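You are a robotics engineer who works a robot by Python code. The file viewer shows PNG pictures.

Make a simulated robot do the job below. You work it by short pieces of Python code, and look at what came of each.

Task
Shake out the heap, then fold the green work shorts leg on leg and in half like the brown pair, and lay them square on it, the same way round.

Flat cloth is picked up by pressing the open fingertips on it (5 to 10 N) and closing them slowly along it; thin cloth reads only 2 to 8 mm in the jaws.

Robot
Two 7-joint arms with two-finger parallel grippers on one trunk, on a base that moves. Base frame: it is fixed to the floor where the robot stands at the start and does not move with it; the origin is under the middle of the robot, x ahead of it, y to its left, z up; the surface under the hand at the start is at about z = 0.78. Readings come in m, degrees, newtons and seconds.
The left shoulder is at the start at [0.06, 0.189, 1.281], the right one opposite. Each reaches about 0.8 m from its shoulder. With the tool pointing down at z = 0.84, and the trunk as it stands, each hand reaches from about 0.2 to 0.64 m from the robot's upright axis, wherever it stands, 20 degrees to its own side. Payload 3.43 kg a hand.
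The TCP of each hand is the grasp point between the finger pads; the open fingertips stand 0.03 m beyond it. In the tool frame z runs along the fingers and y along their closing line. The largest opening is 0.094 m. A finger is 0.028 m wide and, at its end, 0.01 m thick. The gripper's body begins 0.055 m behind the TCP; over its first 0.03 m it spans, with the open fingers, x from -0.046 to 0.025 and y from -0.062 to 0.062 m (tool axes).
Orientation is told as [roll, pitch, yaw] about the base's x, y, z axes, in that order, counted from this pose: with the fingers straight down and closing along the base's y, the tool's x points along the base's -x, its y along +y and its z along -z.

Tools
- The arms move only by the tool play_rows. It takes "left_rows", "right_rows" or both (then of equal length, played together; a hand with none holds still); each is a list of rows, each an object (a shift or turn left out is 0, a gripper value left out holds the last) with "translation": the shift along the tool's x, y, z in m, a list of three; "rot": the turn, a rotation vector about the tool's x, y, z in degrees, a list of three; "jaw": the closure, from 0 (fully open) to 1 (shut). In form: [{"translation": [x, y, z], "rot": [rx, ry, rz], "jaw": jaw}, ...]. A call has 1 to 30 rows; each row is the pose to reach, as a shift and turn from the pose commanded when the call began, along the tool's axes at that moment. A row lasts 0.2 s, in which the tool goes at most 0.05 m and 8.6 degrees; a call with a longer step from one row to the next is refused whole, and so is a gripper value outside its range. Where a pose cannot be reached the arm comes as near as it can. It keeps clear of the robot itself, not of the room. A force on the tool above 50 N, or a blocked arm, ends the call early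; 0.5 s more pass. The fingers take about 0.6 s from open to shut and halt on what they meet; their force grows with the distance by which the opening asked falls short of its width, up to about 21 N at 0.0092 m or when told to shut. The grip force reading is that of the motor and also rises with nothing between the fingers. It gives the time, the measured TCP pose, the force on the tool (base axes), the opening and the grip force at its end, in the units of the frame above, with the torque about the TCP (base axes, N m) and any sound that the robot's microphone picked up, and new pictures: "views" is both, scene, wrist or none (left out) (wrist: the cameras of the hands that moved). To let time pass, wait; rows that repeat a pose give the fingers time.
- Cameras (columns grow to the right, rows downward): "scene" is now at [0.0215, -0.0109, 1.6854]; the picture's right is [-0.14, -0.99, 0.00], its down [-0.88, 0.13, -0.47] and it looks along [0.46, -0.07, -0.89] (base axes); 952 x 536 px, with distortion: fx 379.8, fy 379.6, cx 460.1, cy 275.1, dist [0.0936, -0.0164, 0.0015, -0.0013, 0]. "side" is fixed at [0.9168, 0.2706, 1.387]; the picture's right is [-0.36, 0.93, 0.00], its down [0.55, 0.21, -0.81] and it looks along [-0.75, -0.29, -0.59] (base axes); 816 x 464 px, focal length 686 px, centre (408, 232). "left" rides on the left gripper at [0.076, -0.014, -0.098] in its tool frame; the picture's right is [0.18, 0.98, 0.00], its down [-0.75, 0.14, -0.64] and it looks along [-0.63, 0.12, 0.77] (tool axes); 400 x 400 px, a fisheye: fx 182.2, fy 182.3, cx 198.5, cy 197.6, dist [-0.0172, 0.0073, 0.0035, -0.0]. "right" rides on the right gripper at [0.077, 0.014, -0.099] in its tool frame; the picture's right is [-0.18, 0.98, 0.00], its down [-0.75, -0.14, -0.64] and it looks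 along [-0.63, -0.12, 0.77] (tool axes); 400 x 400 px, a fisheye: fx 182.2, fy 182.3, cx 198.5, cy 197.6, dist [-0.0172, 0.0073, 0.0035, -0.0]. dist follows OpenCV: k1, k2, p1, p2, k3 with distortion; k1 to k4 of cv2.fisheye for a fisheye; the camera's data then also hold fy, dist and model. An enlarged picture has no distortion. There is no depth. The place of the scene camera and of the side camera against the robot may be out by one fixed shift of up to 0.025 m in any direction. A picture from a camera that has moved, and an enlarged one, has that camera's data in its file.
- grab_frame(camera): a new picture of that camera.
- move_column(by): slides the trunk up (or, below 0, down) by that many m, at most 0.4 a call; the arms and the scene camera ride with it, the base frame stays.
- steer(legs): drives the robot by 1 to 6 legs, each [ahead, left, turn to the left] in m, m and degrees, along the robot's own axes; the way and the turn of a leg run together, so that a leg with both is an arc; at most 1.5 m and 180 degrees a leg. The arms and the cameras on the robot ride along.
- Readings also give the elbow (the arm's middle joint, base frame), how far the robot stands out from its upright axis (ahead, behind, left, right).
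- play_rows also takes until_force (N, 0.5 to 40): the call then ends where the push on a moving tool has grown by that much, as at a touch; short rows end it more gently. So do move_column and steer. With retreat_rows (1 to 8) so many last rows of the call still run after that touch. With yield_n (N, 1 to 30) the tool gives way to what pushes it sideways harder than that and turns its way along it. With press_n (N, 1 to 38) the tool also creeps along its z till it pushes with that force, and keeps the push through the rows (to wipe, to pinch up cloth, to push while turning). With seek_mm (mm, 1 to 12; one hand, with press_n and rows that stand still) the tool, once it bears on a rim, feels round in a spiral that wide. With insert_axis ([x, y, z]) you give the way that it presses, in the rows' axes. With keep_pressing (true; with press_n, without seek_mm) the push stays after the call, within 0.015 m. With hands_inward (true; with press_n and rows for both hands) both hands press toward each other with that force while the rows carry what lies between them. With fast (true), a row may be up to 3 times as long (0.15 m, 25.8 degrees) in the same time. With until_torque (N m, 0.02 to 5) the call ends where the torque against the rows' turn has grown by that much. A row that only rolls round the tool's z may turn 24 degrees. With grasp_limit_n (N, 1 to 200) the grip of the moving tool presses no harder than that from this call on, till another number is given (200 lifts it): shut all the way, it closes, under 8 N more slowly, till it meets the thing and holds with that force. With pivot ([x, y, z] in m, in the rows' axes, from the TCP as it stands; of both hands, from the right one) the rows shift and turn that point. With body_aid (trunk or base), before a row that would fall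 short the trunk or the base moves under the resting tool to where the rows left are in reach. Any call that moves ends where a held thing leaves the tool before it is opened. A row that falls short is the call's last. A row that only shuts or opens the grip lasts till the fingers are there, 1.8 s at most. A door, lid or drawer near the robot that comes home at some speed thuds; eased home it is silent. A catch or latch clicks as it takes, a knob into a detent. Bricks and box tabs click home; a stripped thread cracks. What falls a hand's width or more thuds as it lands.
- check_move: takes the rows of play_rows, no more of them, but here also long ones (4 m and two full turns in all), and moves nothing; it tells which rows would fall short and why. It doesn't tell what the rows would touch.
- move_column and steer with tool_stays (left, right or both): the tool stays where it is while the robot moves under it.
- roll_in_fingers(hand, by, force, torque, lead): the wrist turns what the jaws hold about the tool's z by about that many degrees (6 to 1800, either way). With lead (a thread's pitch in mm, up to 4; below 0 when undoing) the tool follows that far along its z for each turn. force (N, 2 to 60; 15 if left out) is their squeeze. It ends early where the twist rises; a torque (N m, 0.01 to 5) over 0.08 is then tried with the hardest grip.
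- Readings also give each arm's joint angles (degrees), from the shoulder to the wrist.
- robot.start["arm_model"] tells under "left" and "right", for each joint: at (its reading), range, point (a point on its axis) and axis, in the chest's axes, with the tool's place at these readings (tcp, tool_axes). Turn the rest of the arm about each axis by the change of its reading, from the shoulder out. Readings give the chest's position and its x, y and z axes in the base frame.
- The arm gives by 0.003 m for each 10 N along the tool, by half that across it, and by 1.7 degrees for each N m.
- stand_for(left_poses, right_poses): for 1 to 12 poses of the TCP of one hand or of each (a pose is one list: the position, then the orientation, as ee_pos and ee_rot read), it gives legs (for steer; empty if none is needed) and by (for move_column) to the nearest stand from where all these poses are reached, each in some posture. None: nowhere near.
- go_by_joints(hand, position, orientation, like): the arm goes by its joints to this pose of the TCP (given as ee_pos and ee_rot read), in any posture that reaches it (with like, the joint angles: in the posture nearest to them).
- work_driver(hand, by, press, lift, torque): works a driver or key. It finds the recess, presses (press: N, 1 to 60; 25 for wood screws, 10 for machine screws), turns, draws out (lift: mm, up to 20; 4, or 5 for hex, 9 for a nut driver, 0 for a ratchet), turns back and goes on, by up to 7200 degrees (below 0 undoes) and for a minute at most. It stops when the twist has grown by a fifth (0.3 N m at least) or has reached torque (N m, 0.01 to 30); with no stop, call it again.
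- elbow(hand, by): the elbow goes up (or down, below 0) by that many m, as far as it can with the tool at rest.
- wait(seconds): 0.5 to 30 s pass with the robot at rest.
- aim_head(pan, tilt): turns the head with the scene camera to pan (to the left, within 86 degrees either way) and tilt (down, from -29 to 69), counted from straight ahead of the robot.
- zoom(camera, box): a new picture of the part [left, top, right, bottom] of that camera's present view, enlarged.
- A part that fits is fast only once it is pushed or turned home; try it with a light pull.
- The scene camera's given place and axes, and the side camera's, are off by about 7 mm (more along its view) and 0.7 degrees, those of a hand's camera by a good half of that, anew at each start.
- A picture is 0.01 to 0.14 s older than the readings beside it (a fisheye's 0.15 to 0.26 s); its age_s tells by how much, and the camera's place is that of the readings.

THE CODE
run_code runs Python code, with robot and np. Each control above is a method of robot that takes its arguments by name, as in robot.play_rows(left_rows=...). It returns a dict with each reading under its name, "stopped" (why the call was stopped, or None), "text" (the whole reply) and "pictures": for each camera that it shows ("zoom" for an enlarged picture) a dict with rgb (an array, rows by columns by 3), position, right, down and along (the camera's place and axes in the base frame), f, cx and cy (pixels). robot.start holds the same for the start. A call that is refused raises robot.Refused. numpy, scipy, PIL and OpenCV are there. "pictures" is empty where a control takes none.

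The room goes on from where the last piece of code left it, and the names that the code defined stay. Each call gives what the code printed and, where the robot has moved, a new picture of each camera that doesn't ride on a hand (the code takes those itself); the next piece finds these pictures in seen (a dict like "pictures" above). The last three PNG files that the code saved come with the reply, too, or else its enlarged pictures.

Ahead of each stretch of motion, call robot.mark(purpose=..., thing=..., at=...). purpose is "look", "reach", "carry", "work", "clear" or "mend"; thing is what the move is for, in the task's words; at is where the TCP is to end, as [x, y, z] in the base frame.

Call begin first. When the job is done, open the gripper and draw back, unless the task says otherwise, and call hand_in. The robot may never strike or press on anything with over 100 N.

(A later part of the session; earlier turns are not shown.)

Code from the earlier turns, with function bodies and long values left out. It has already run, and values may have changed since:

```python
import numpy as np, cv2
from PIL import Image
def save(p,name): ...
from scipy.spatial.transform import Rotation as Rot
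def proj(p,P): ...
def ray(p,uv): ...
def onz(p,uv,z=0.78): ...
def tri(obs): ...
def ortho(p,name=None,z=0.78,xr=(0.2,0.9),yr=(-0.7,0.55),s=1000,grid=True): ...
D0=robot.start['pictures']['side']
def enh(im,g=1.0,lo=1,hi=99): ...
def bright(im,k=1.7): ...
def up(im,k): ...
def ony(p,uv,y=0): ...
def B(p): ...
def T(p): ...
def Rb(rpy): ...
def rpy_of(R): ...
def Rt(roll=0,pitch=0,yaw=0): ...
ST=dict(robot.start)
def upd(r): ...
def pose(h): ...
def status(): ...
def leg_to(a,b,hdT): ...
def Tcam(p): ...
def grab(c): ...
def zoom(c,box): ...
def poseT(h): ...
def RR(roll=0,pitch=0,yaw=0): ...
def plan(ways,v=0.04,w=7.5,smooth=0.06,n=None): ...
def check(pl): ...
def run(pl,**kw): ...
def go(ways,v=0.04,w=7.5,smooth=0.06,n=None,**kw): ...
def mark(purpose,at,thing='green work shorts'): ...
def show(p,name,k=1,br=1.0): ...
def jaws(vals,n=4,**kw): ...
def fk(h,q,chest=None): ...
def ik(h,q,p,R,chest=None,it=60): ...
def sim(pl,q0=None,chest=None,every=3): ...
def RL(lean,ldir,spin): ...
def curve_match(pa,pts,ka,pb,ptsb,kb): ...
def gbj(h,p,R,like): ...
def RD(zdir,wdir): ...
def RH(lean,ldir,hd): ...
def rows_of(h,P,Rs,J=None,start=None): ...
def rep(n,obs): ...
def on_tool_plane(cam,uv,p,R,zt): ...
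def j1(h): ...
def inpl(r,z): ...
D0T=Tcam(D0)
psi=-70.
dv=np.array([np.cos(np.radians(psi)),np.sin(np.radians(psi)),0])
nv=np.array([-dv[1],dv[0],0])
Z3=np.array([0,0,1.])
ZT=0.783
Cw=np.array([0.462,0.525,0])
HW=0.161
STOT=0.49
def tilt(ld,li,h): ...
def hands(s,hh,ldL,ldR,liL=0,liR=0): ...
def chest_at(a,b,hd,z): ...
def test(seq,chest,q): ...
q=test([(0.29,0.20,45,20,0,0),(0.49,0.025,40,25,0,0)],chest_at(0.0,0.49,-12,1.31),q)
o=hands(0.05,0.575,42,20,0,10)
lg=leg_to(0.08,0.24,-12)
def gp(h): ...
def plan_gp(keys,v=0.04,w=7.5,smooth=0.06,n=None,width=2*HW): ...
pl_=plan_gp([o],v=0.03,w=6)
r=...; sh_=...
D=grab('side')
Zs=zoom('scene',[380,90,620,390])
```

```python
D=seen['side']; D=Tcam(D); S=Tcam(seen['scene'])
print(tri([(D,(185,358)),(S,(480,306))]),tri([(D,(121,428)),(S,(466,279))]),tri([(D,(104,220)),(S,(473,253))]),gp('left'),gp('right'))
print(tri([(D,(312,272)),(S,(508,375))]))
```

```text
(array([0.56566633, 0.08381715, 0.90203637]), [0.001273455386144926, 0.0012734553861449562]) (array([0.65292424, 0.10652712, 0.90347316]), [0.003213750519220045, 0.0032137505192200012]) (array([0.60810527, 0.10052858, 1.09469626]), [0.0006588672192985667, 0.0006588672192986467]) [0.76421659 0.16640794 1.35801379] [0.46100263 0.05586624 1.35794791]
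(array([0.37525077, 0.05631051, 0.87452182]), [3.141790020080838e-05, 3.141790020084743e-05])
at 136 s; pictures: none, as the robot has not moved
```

```python
e1=hands(0.31,0.225,45,15,0,0)
mark('work',hands(0.515,0.03,40,25)['left'][0])
upd(robot.move_column(by=-0.09)); status()
pl_=plan_gp([hands(0.12,0.435,44,20,0,8),e1],v=0.035,w=6,smooth=0.05); r=check(pl_)
if 'every row' in r['text']:
    run(pl_); status()
    Zs=zoom('scene',[330,150,620,420]); show(Zs,'zs.png',1.5,1.4)
```

```text
t 137.8 stopped None
left T [0.7586 0.1784 1.2836] rpyT [ 4.190e+01  1.000e-01 -1.603e+02] open 0.0033 gf 21.2 F [-0.8, -0.7, -0.6] q [0.6, 49.5, 8.7, 48.2, -137.1, -57.3, 12.0] elb [0.44 0.36 1.48]
right T [0.4553 0.0604 1.287 ] rpyT [-20.1  -9.3  23.6] open 0.0063 gf 8.1 F [0.6, -0.3, -1.6] q [-25.0, 3.0, 9.9, 118.1, -29.0, 39.9, 12.2] elb [0.17 0.06 1.63]
robot [0.081 0.24 ] -11.9 chest z 1.3233
right hand would fall short: row 11, 12 (row 11: the arm would meet the robot's body; short by 0.007 m and 0.0 degrees; the last pose is in reach with the trunk moved by 0.05 m; with body_aid the robot looks for a place from which the rows are in reach)
at 138 s; pictures: scene, side
```

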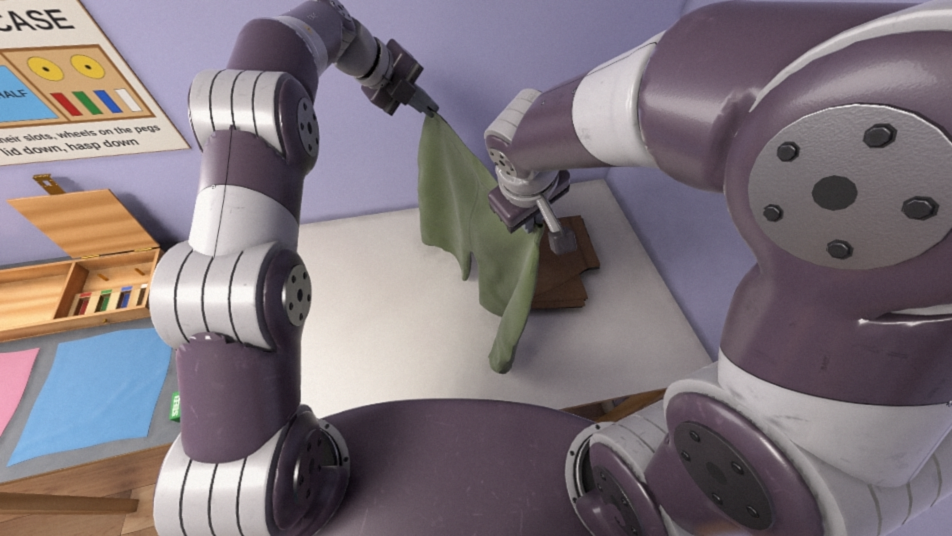

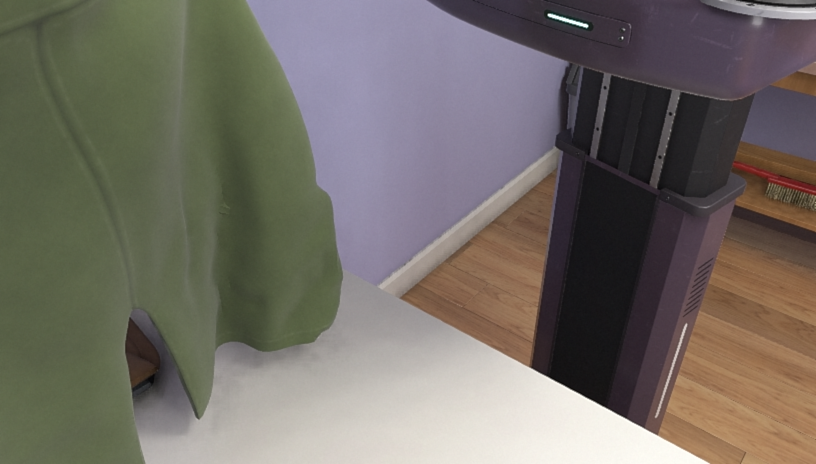

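```python
e1=hands(0.275,0.258,47,12,0,0)
pl_=plan_gp([hands(0.12,0.432,44,20,0,8),e1],v=0.035,w=6,smooth=0.05); r=check(pl_)
if 'every row' in r['text']:
    run(pl_); status()
    Zs=zoom('scene',[330,150,620,420]); show(Zs,'zs.png',1.5,1.4)
```

```text
every row is in reach
["left joints allow a turn about the tool's z of: [140.0, -220.0]", "right joints allow a turn about the tool's z of: [130.0, -220.0]"]
t 144.1 stopped None
left T [0.6825 0.3926 1.0536] rpyT [ 4.700e+01  1.000e-01 -1.598e+02] open 0.0033 gf 21.2 F [-0.5, 0.0, -0.1] q [26.5, 51.9, 33.8, 60.1, -114.0, -52.8, -45.6] elb [0.45 0.49 1.4 ]
right T [0.3829 0.2725 1.0598] rpyT [-12.2   0.   19.9] open 0.0066 gf 8.6 F [0.8, -0.2, -0.8] q [-57.0, 36.2, 23.7, 99.2, -23.8, 28.2, 47.2] elb [0.27 0.22 1.5 ]
robot [0.081 0.24 ] -11.9 chest z 1.3232
at 144 s; pictures: scene, side, zs.png
```

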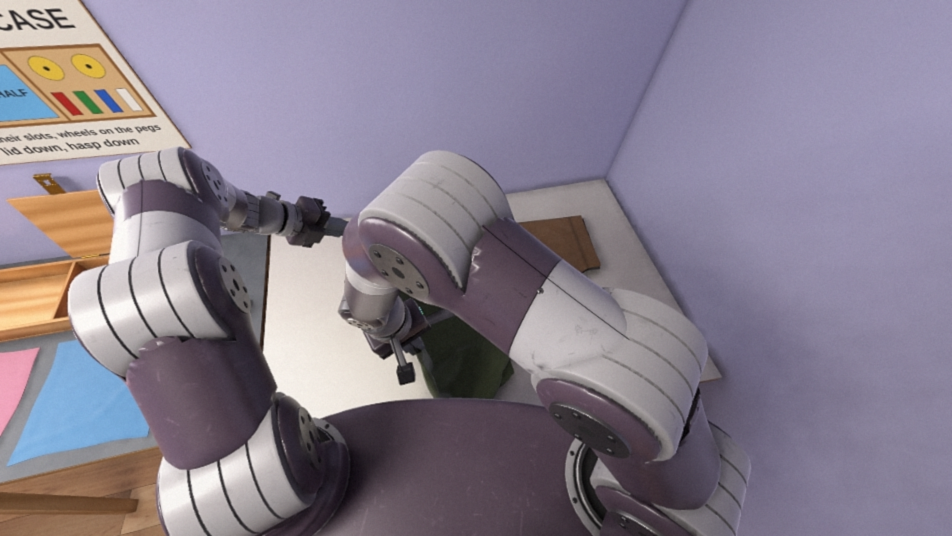

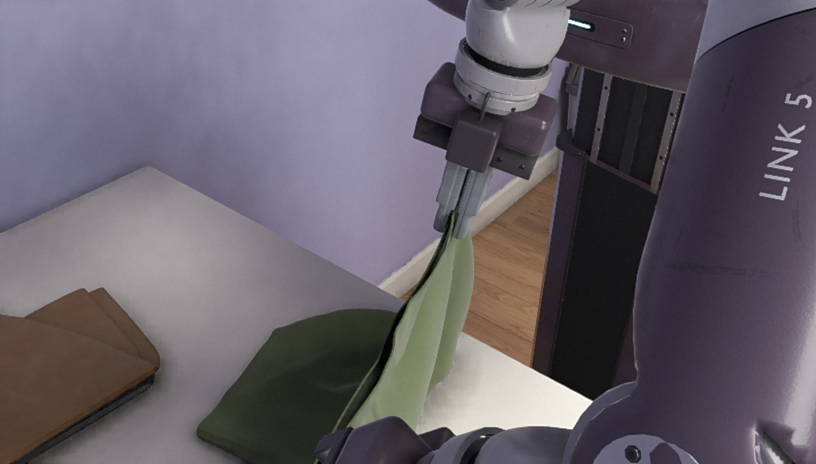

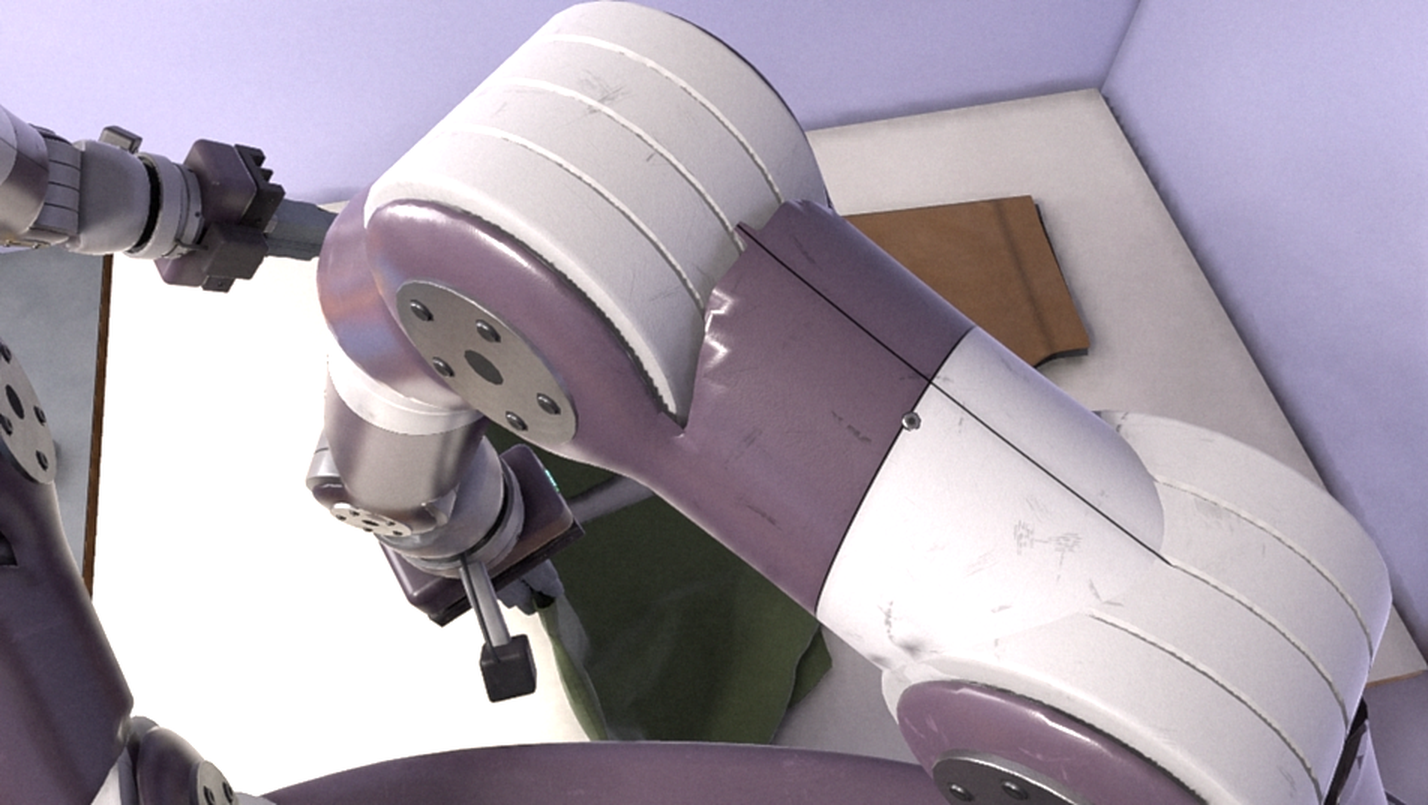

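```python
q={h:ST[h+'_joint angles'] for h in('left','right')}
q=test([(0.275,0.258,47,12,0,0),(0.515,0.03,40,22,0,0)],chest_at(-0.01,0.50,-12,1.323),q)
lg=leg_to(-0.01,0.50,-12); print(lg)
r=upd(robot.steer(legs=[lg],tool_stays='both')); status(); print(np.linalg.norm(gp('left')-gp('right')))
pl_=plan_gp([hands(0.42,0.115,44,20,0,0),hands(0.512,0.032,40,24,0,0)],v=0.03,w=6,smooth=0.05); r=check(pl_)
Wl=grab('left'); Wr=grab('right'); Image.fromarray(up(bright(np.hstack([Wl['rgb'],Wr['rgb']]),1.3),2)).save('w.png')
```

```text
(0.275, 0.258) left [  -2.   82.    7.   34. -120.  -44.   -6.] e 0.000 elbow rel [ 0.37  0.18 -0.01]
(0.275, 0.258) right [-13.  36.  22. 105. -40.  18.  20.] e 0.000 elbow rel [ 0.3  -0.13  0.19]
(0.515, 0.03) left [  20.  107.   10.   25. -121.  -47.  -34.] e 0.000 elbow rel [ 0.32  0.28 -0.15]
(0.515, 0.03) right [-57.  74.  36.  58. -44.  29.  68.] e 0.000 elbow rel [ 0.21  0.06 -0.04]
[-0.14282281358143104, 0.23596118730109777, -0.10000000000000332]
t 152.0 stopped stopped in leg 1: the robot was blocked (the scanner: something stands in the base's way); the commanded pose is now the measured one
left T [0.6844 0.3948 1.0534] rpyT [  46.9    0.  -160.1] open 0.0033 gf 20.4 F [-0.2, -0.2, 0.0] q [4.4, 65.8, 21.7, 47.2, -110.8, -43.8, -24.9] elb [0.42 0.56 1.36]
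right T [0.3841 0.2743 1.0605] rpyT [-12.1   0.   19.7] open 0.0066 gf 8.1 F [0.9, -0.1, -0.8] q [-25.5, 30.5, 28.2, 105.4, -40.6, 18.7, 32.7] elb [0.26 0.29 1.51]
robot [0.015 0.431] -11.8 chest z 1.3232
0.3234240988234182
right hand would fall short: row 12 (row 12: the arm would meet the robot's body; short by 0.014 m and 0.0 degrees; the last pose is in reach with the trunk moved by -0.05 m; with body_aid the robot looks for a place from which the rows are in reach)
at 152 s; pictures: scene, side, w.png
```

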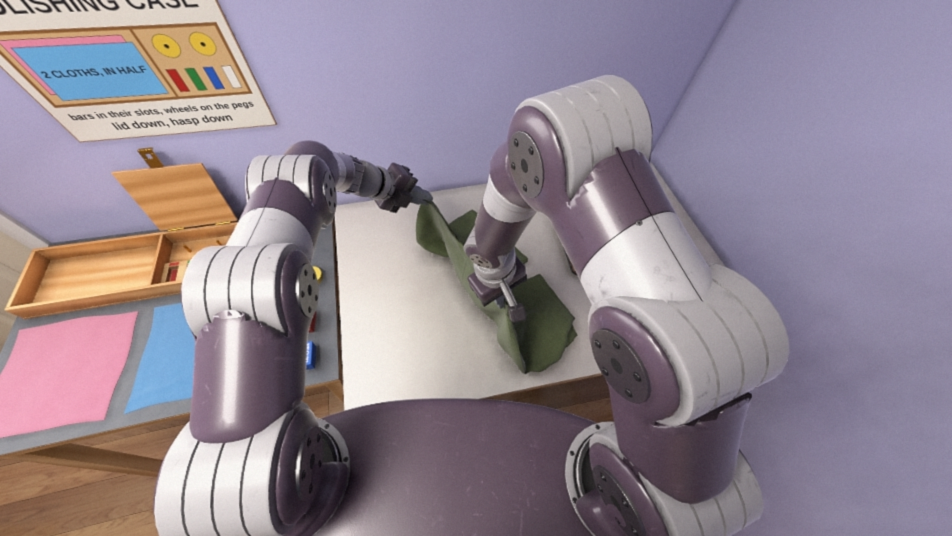

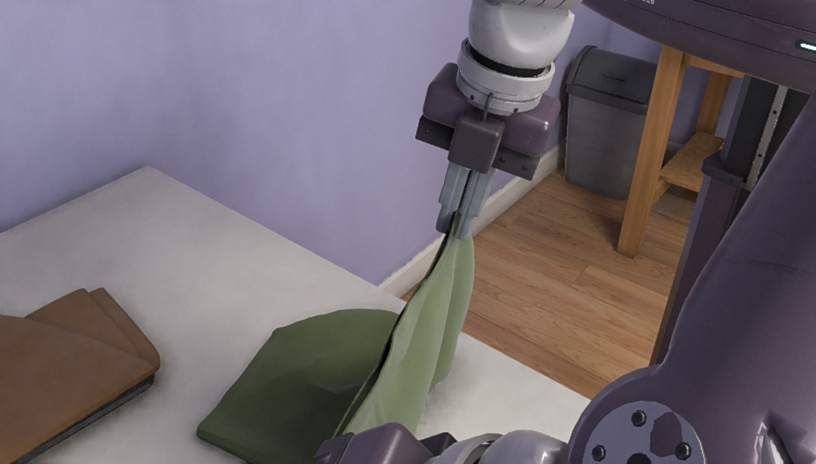

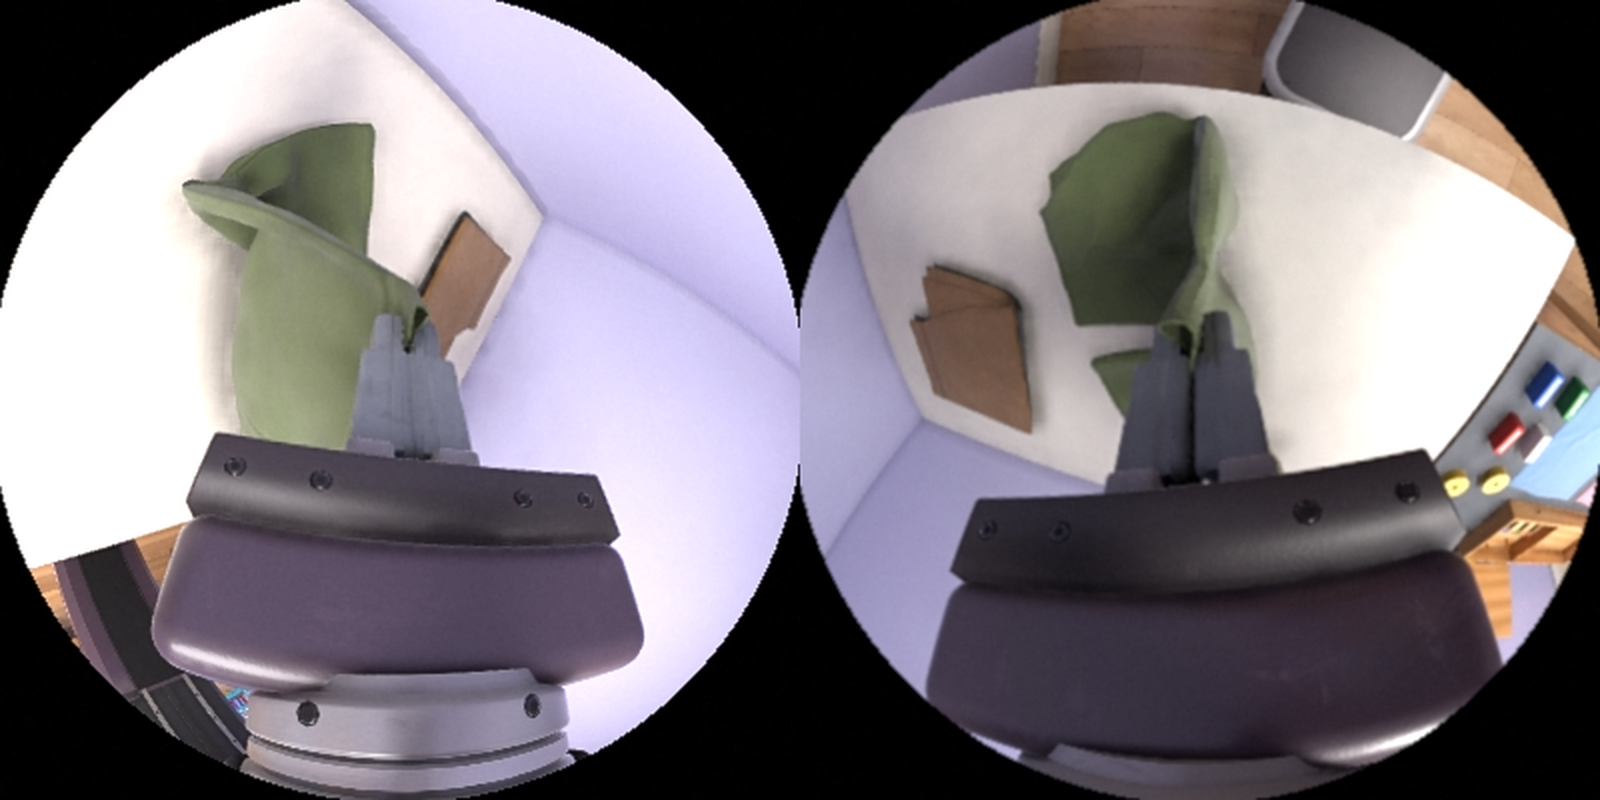

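```python
for ldR,liR in((18,-5),(14,-5),(10,-5)):
    pl_=plan_gp([hands(0.42,0.115,44,14,0,-3),hands(0.512,0.032,40,ldR,0,liR)],v=0.03,w=6,smooth=0.05); r=check(pl_)
    if 'every row' in r['text']: break
if 'every row' in r['text']:
    print(ldR); run(pl_); status()
    Wl=grab('left'); Wr=grab('right'); Image.fromarray(up(bright(np.hstack([Wl['rgb'],Wr['rgb']]),1.3),2)).save('w.png')
    S=grab('scene'); ortho(S,'o.png',z=0.79,xr=(0.2,1.0),yr=(-0.35,0.72))
```

```text
every row is in reach
18
["left joints allow a turn about the tool's z of: [140.0, -220.0]", "right joints allow a turn about the tool's z of: [120.0, -220.0]", 'stops so far: 1']
t 154.8 stopped None
left T [0.6013 0.6129 0.8303] rpyT [  40.1    0.2 -160.3] open 0.0033 gf 21.0 F [-0.8, -0.4, 0.6] q [28.6, 99.2, 17.1, 30.7, -120.9, -48.4, -43.9] elb [0.38 0.69 1.2 ]
right T [0.3023 0.4973 0.8334] rpyT [-18.1   4.7  18.6] open 0.0066 gf 8.1 F [0.2, -0.6, -0.1] q [-63.4, 80.9, 23.4, 57.9, -23.3, 33.7, 53.3] elb [0.22 0.47 1.28]
robot [0.015 0.431] -11.8 chest z 1.3232
at 155 s; pictures: scene, side, w.png, o.png
```

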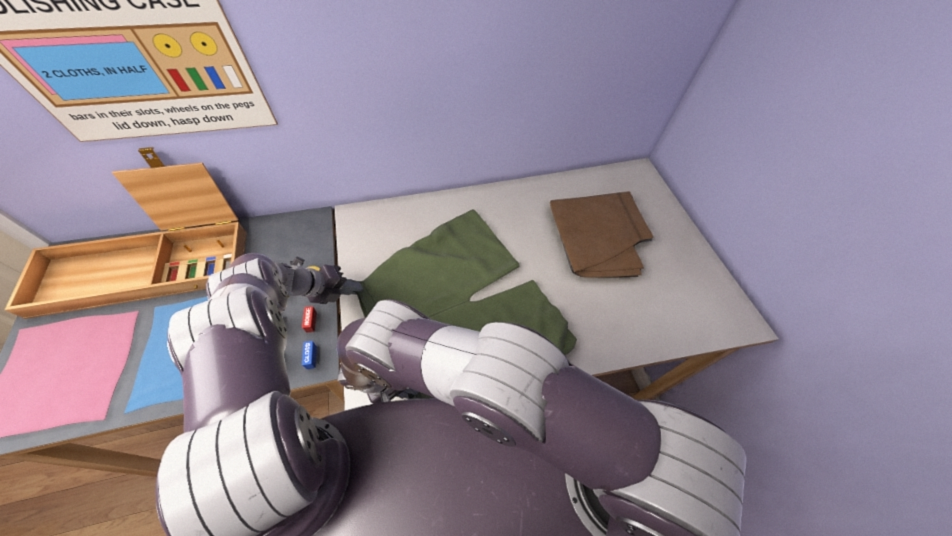

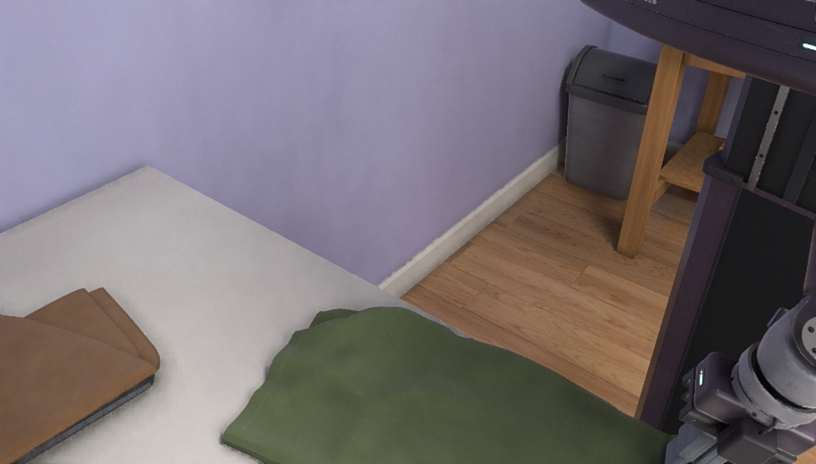

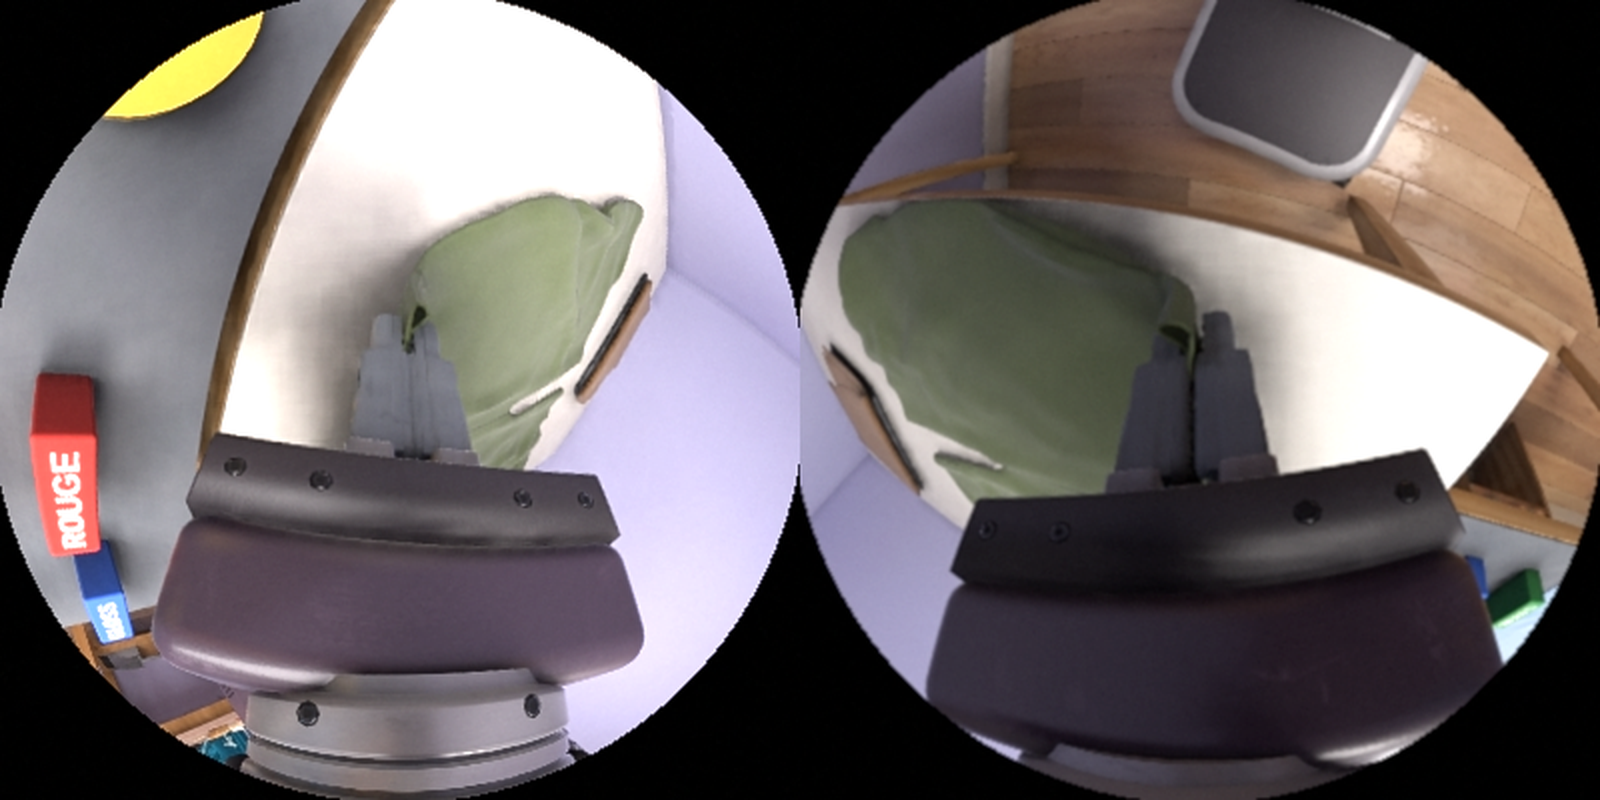

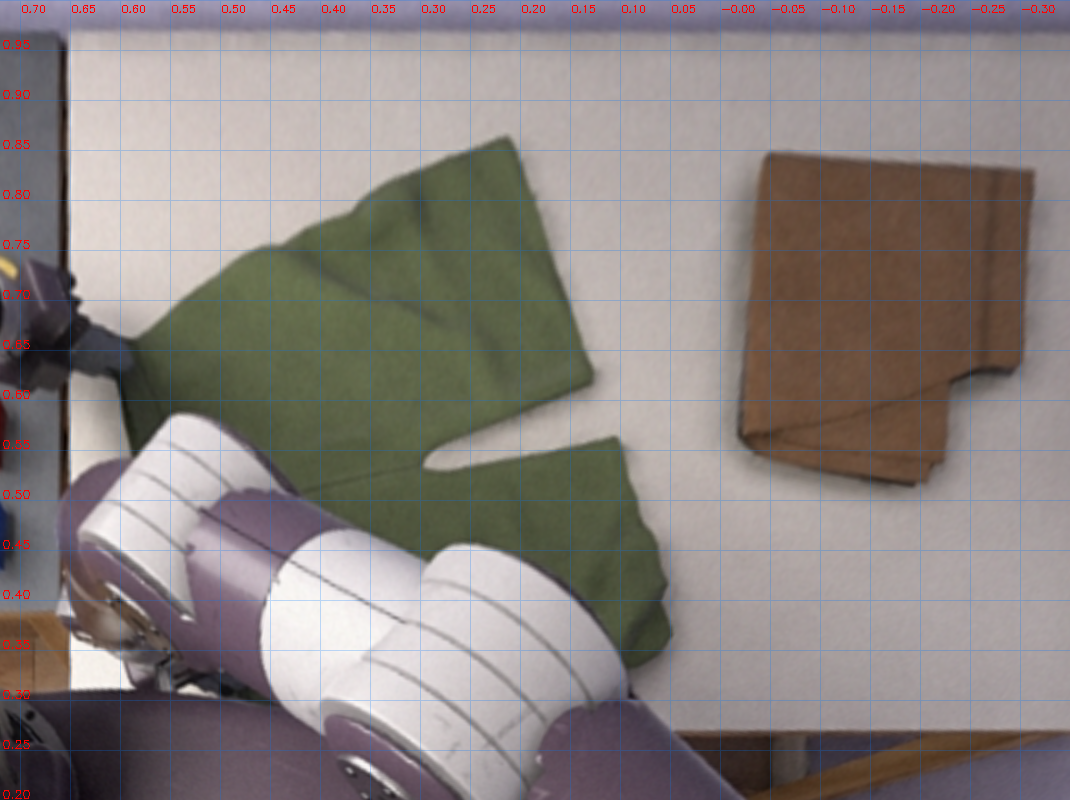

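```python
pL,RL_=poseT('left'); pR,RR_=poseT('right')
mark('clear',[0.55,0.68,1.0])
r=upd(robot.play_rows(left_rows=[{'jaw':0.66}],right_rows=[{'jaw':0.62}]))
ways={'left':[(pL-0.045*RL_[:,2],RL_,0.66),(pL-0.07*RL_[:,2]+[0,0,0.05],RL_,0.0),([0.52,0.68,1.02],RH(30,-70,-120),0.0)],
      'right':[(pR-0.015*RR_[:,2]+[0.002,0.0,0.03],RR_,0.62),(pR+[0.01,-0.04,0.12],RL(8,-70,15),0.0),([0.33,0.05,1.02],RL(0,0,0),0.0)]}
pl_=plan(ways,v=0.045,smooth=0.03); r=check(pl_)
if 'every row' in r['text']:
    run(pl_); status()
    Zs=zoom('scene',[330,190,660,410]); ortho(Zs,'o.png',z=0.79,xr=(0.22,0.92),yr=(-0.1,0.7),s=1600); show(Zs,'zs.png',1.5,1.5)
```

```text
every row is in reach
["left joints allow a turn about the tool's z of: [170.0, -190.0]", "right joints allow a turn about the tool's z of: [200.0, -140.0]", 'stops so far: 1']
t 161.1 stopped None
left T [0.5194 0.679  1.0214] rpyT [  24.   -18.8 -124.2] open 0.0939 gf 0.0 F [0.1, -0.4, 0.6] q [36.9, 44.2, 34.3, 79.4, -126.2, -38.3, -12.9] elb [0.36 0.72 1.44]
right T [0.3296 0.0506 1.0197] rpyT [ 0.  -0.2 -0.2] open 0.0939 gf 0.0 F [-0.1, -0.2, -0.1] q [20.2, 24.4, 52.7, 84.7, 0.5, 18.0, -32.6] elb [0.23 0.11 1.47]
robot [0.015 0.431] -11.8 chest z 1.3252
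at 161 s; pictures: scene, side, o.png, zs.png
```

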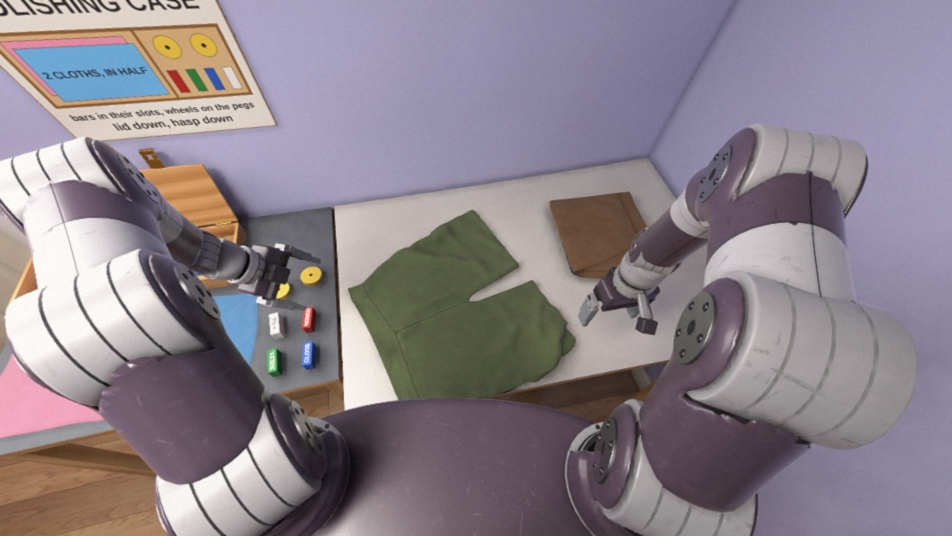

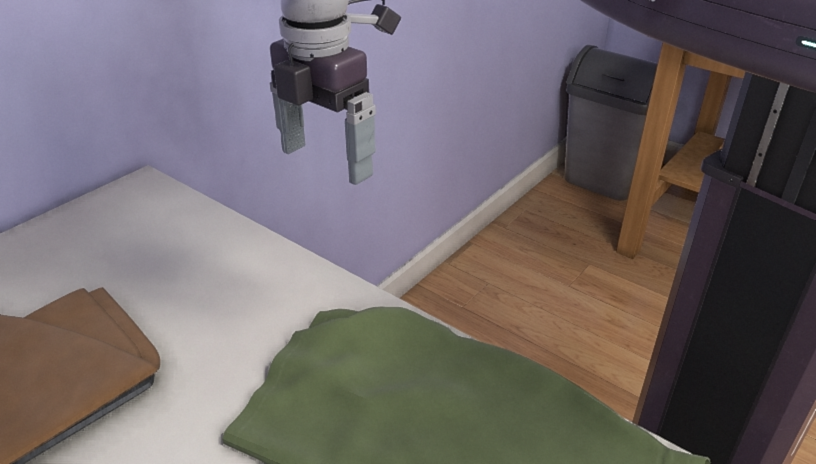

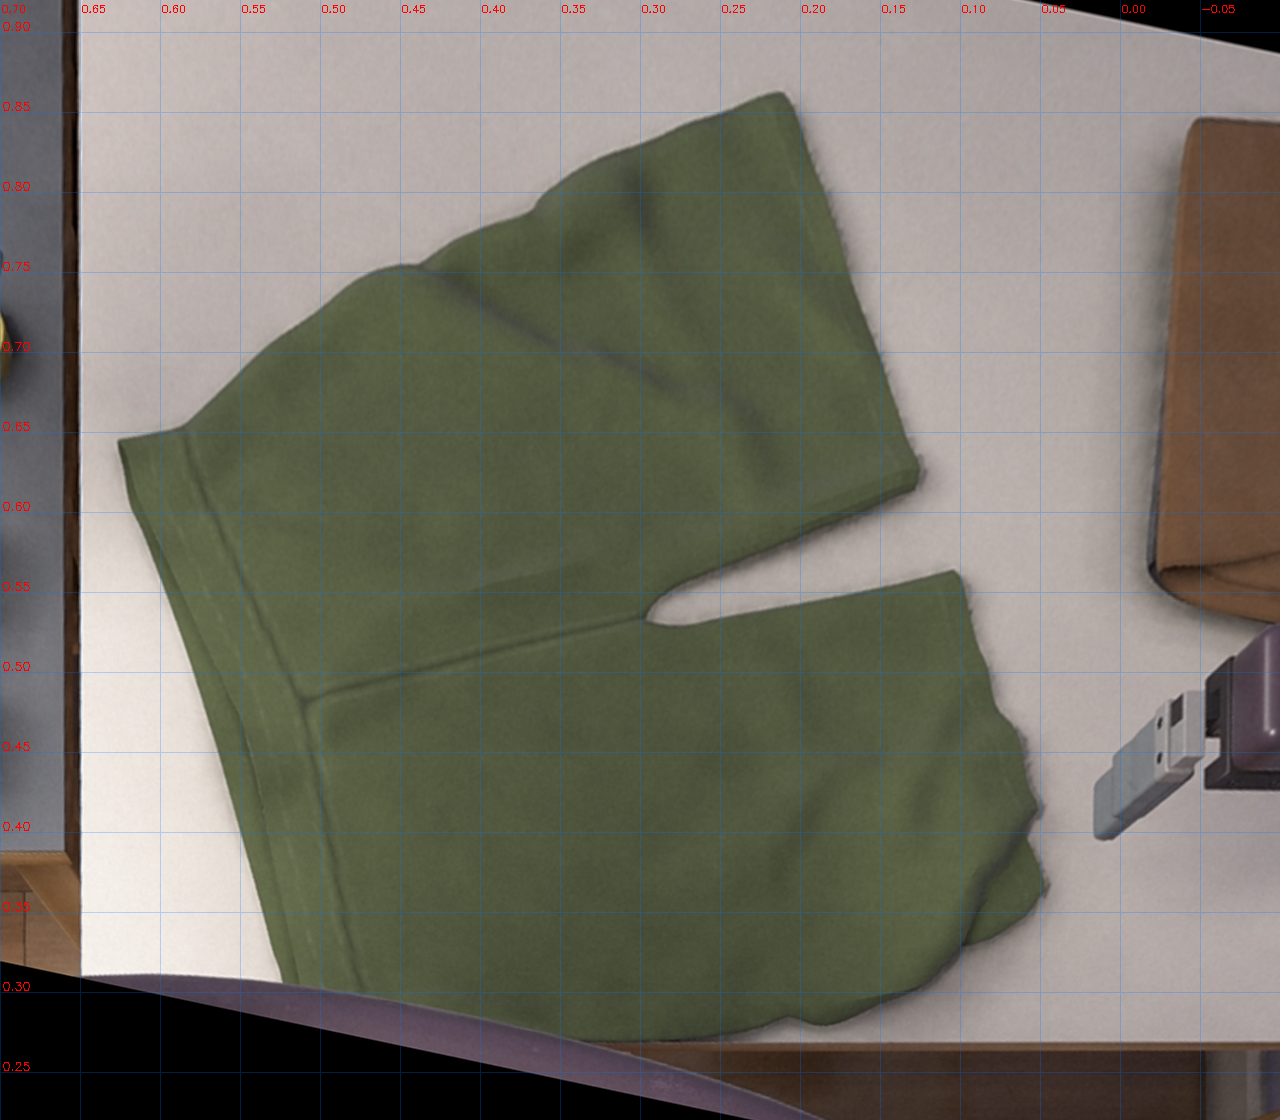

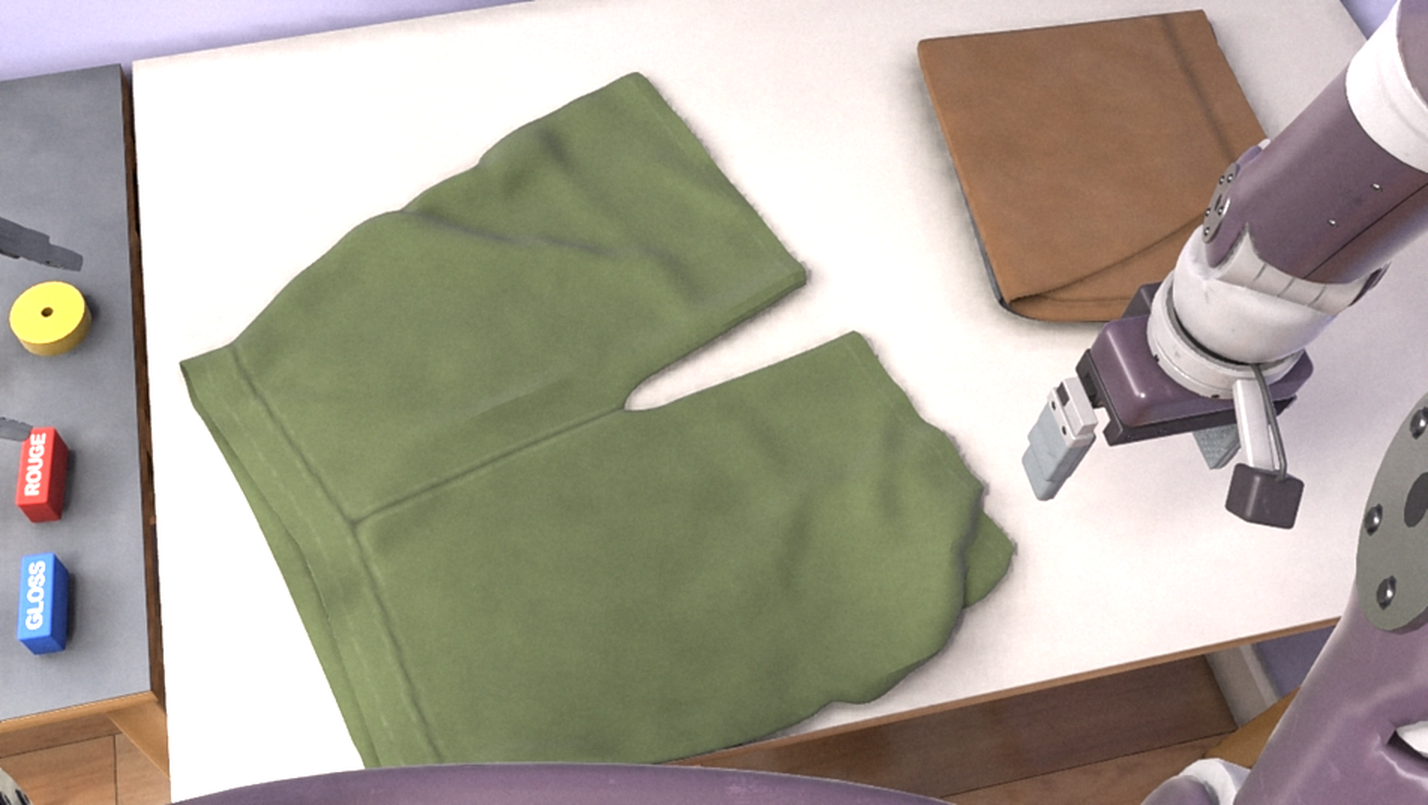

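```python
Wr=grab('right'); uv=proj(Wr,[0.35,0.09,0.79]); print(uv)
Zr=zoom('right',[uv[0]-45,max(0,uv[1]-45),uv[0]+45,uv[1]+45]); ortho(Zr,'o.png',z=0.79,xr=(0.24,0.5),yr=(0.0,0.24),s=4000)
Zd=zoom('side',[230,280,470,420]); show(Zd,'zd.png',1.6,1.7)
Zs2=zoom('scene',[520,305,600,390]); show(Zs2,'zs.png',1.4,2.0)
```

```text
[221.76391293 119.72447528]
at 161 s; pictures: o.png, zd.png, zs.png
```

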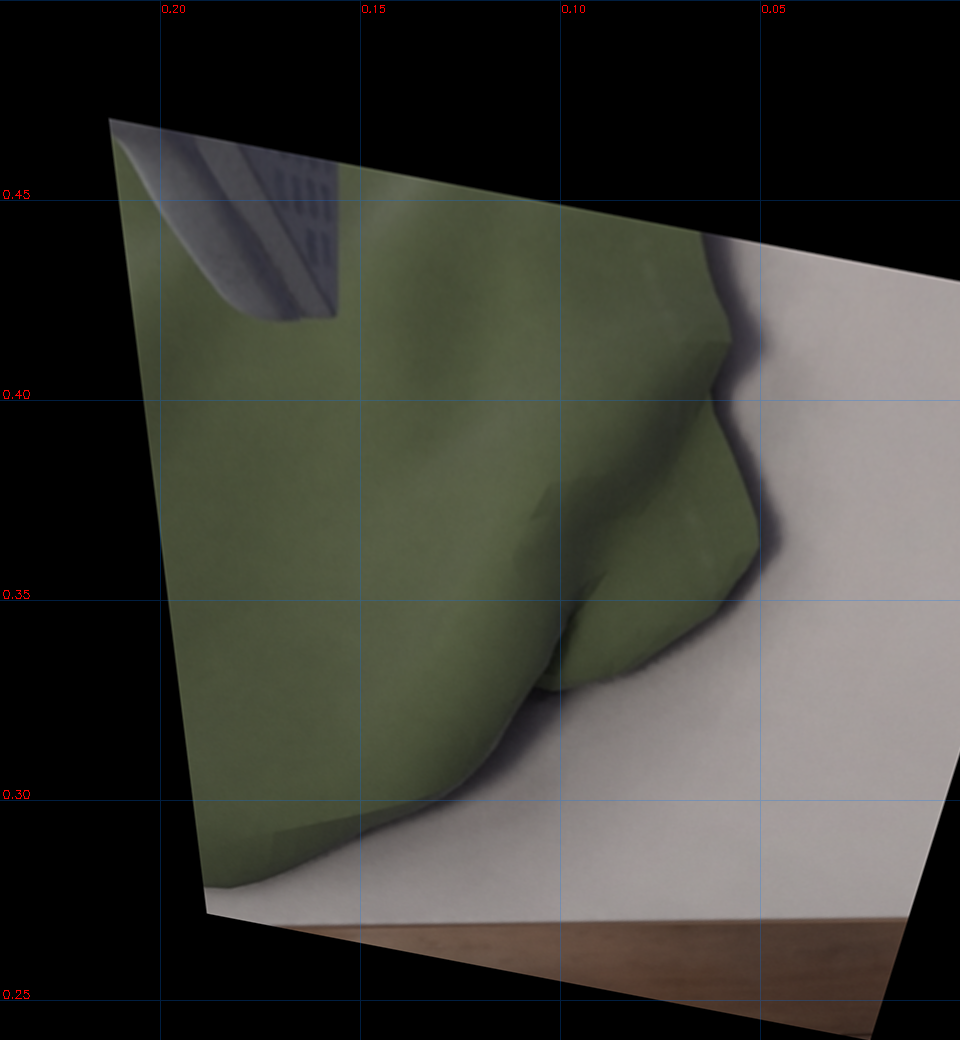

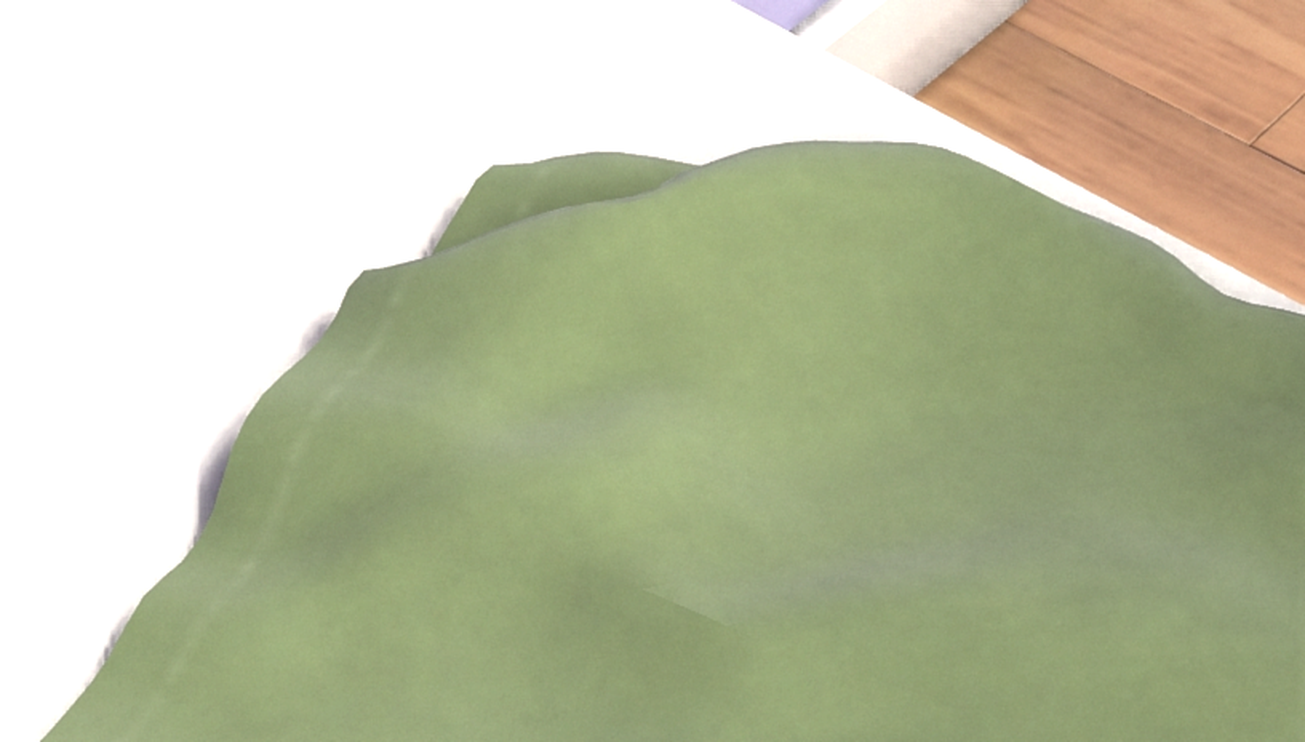

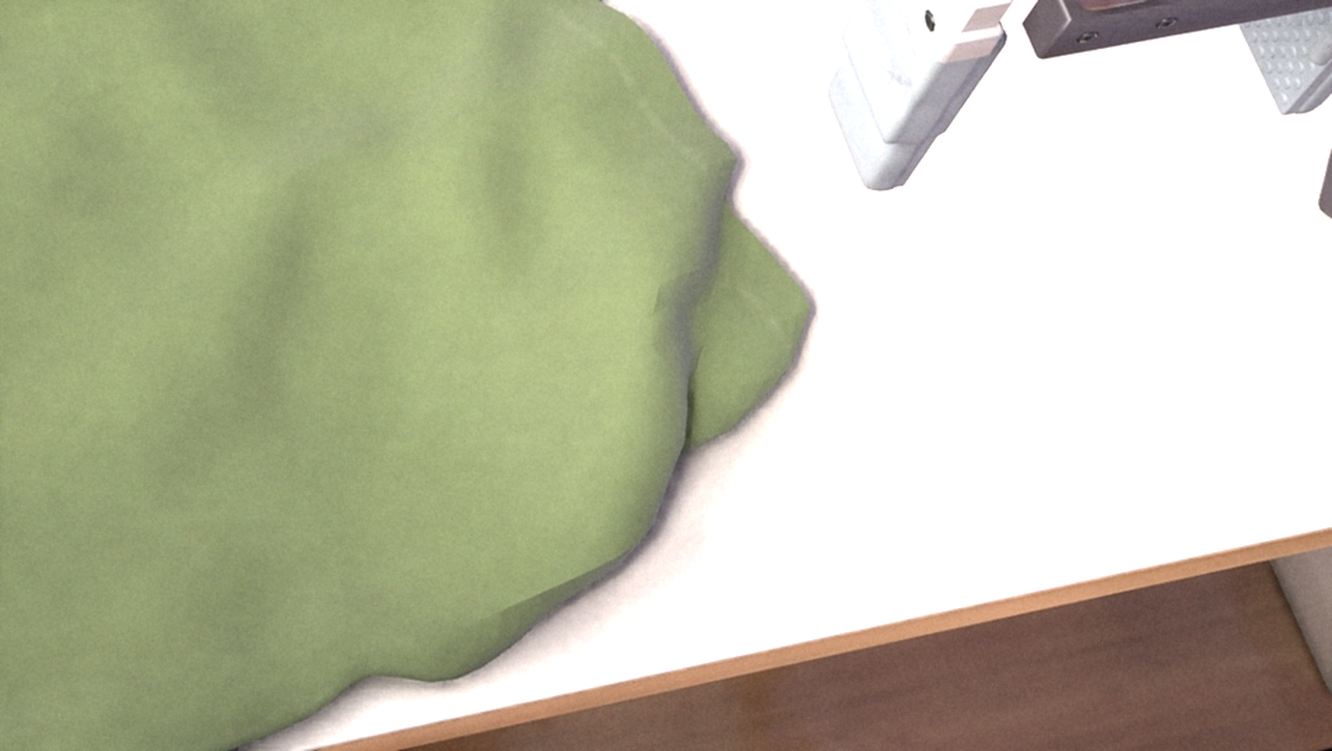

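```python
ax=np.array([np.cos(np.radians(25)),np.sin(np.radians(25)),0]); Rp=RR(0,0,-65)
inner=np.array([0.366,0.074,0]); OP=0.06; j0=1-OP/0.094
P0=inner-ax*OP/2
mark('reach',P0+[0,0,0.812])
go({'right':[(P0+[0,0,0.89],Rp,j0),(P0+[0,0,0.828],Rp,j0)]},v=0.035,w=8); status()
Zs2=zoom('scene',[520,305,620,390]); show(Zs2,'zs.png',1.2,1.8)
Zr=zoom('right',[110,70,290,250]); show(Zr,'zr.png',2,1.7)
```

```text
["right joints allow a turn about the tool's z of: [130.0, -360.0]", 'stops so far: 1']
t 163.7 stopped None
left T [0.5194 0.679  1.0214] rpyT [  24.   -18.8 -124.2] open 0.0939 gf 0.1 F [0.2, -0.2, 0.7] q [37.0, 44.1, 34.3, 79.5, -126.1, -38.3, -13.0] elb [0.36 0.72 1.44]
right T [0.338  0.0619 0.8282] rpyT [  0.    0.2 -64.9] open 0.06 gf 0.1 F [0.0, -0.1, 0.0] q [17.9, 64.5, 49.9, 57.1, 1.3, 8.5, 33.6] elb [0.27 0.1  1.3 ]
robot [0.015 0.431] -11.8 chest z 1.3252
at 164 s; pictures: scene, side, zs.png, zr.png
```

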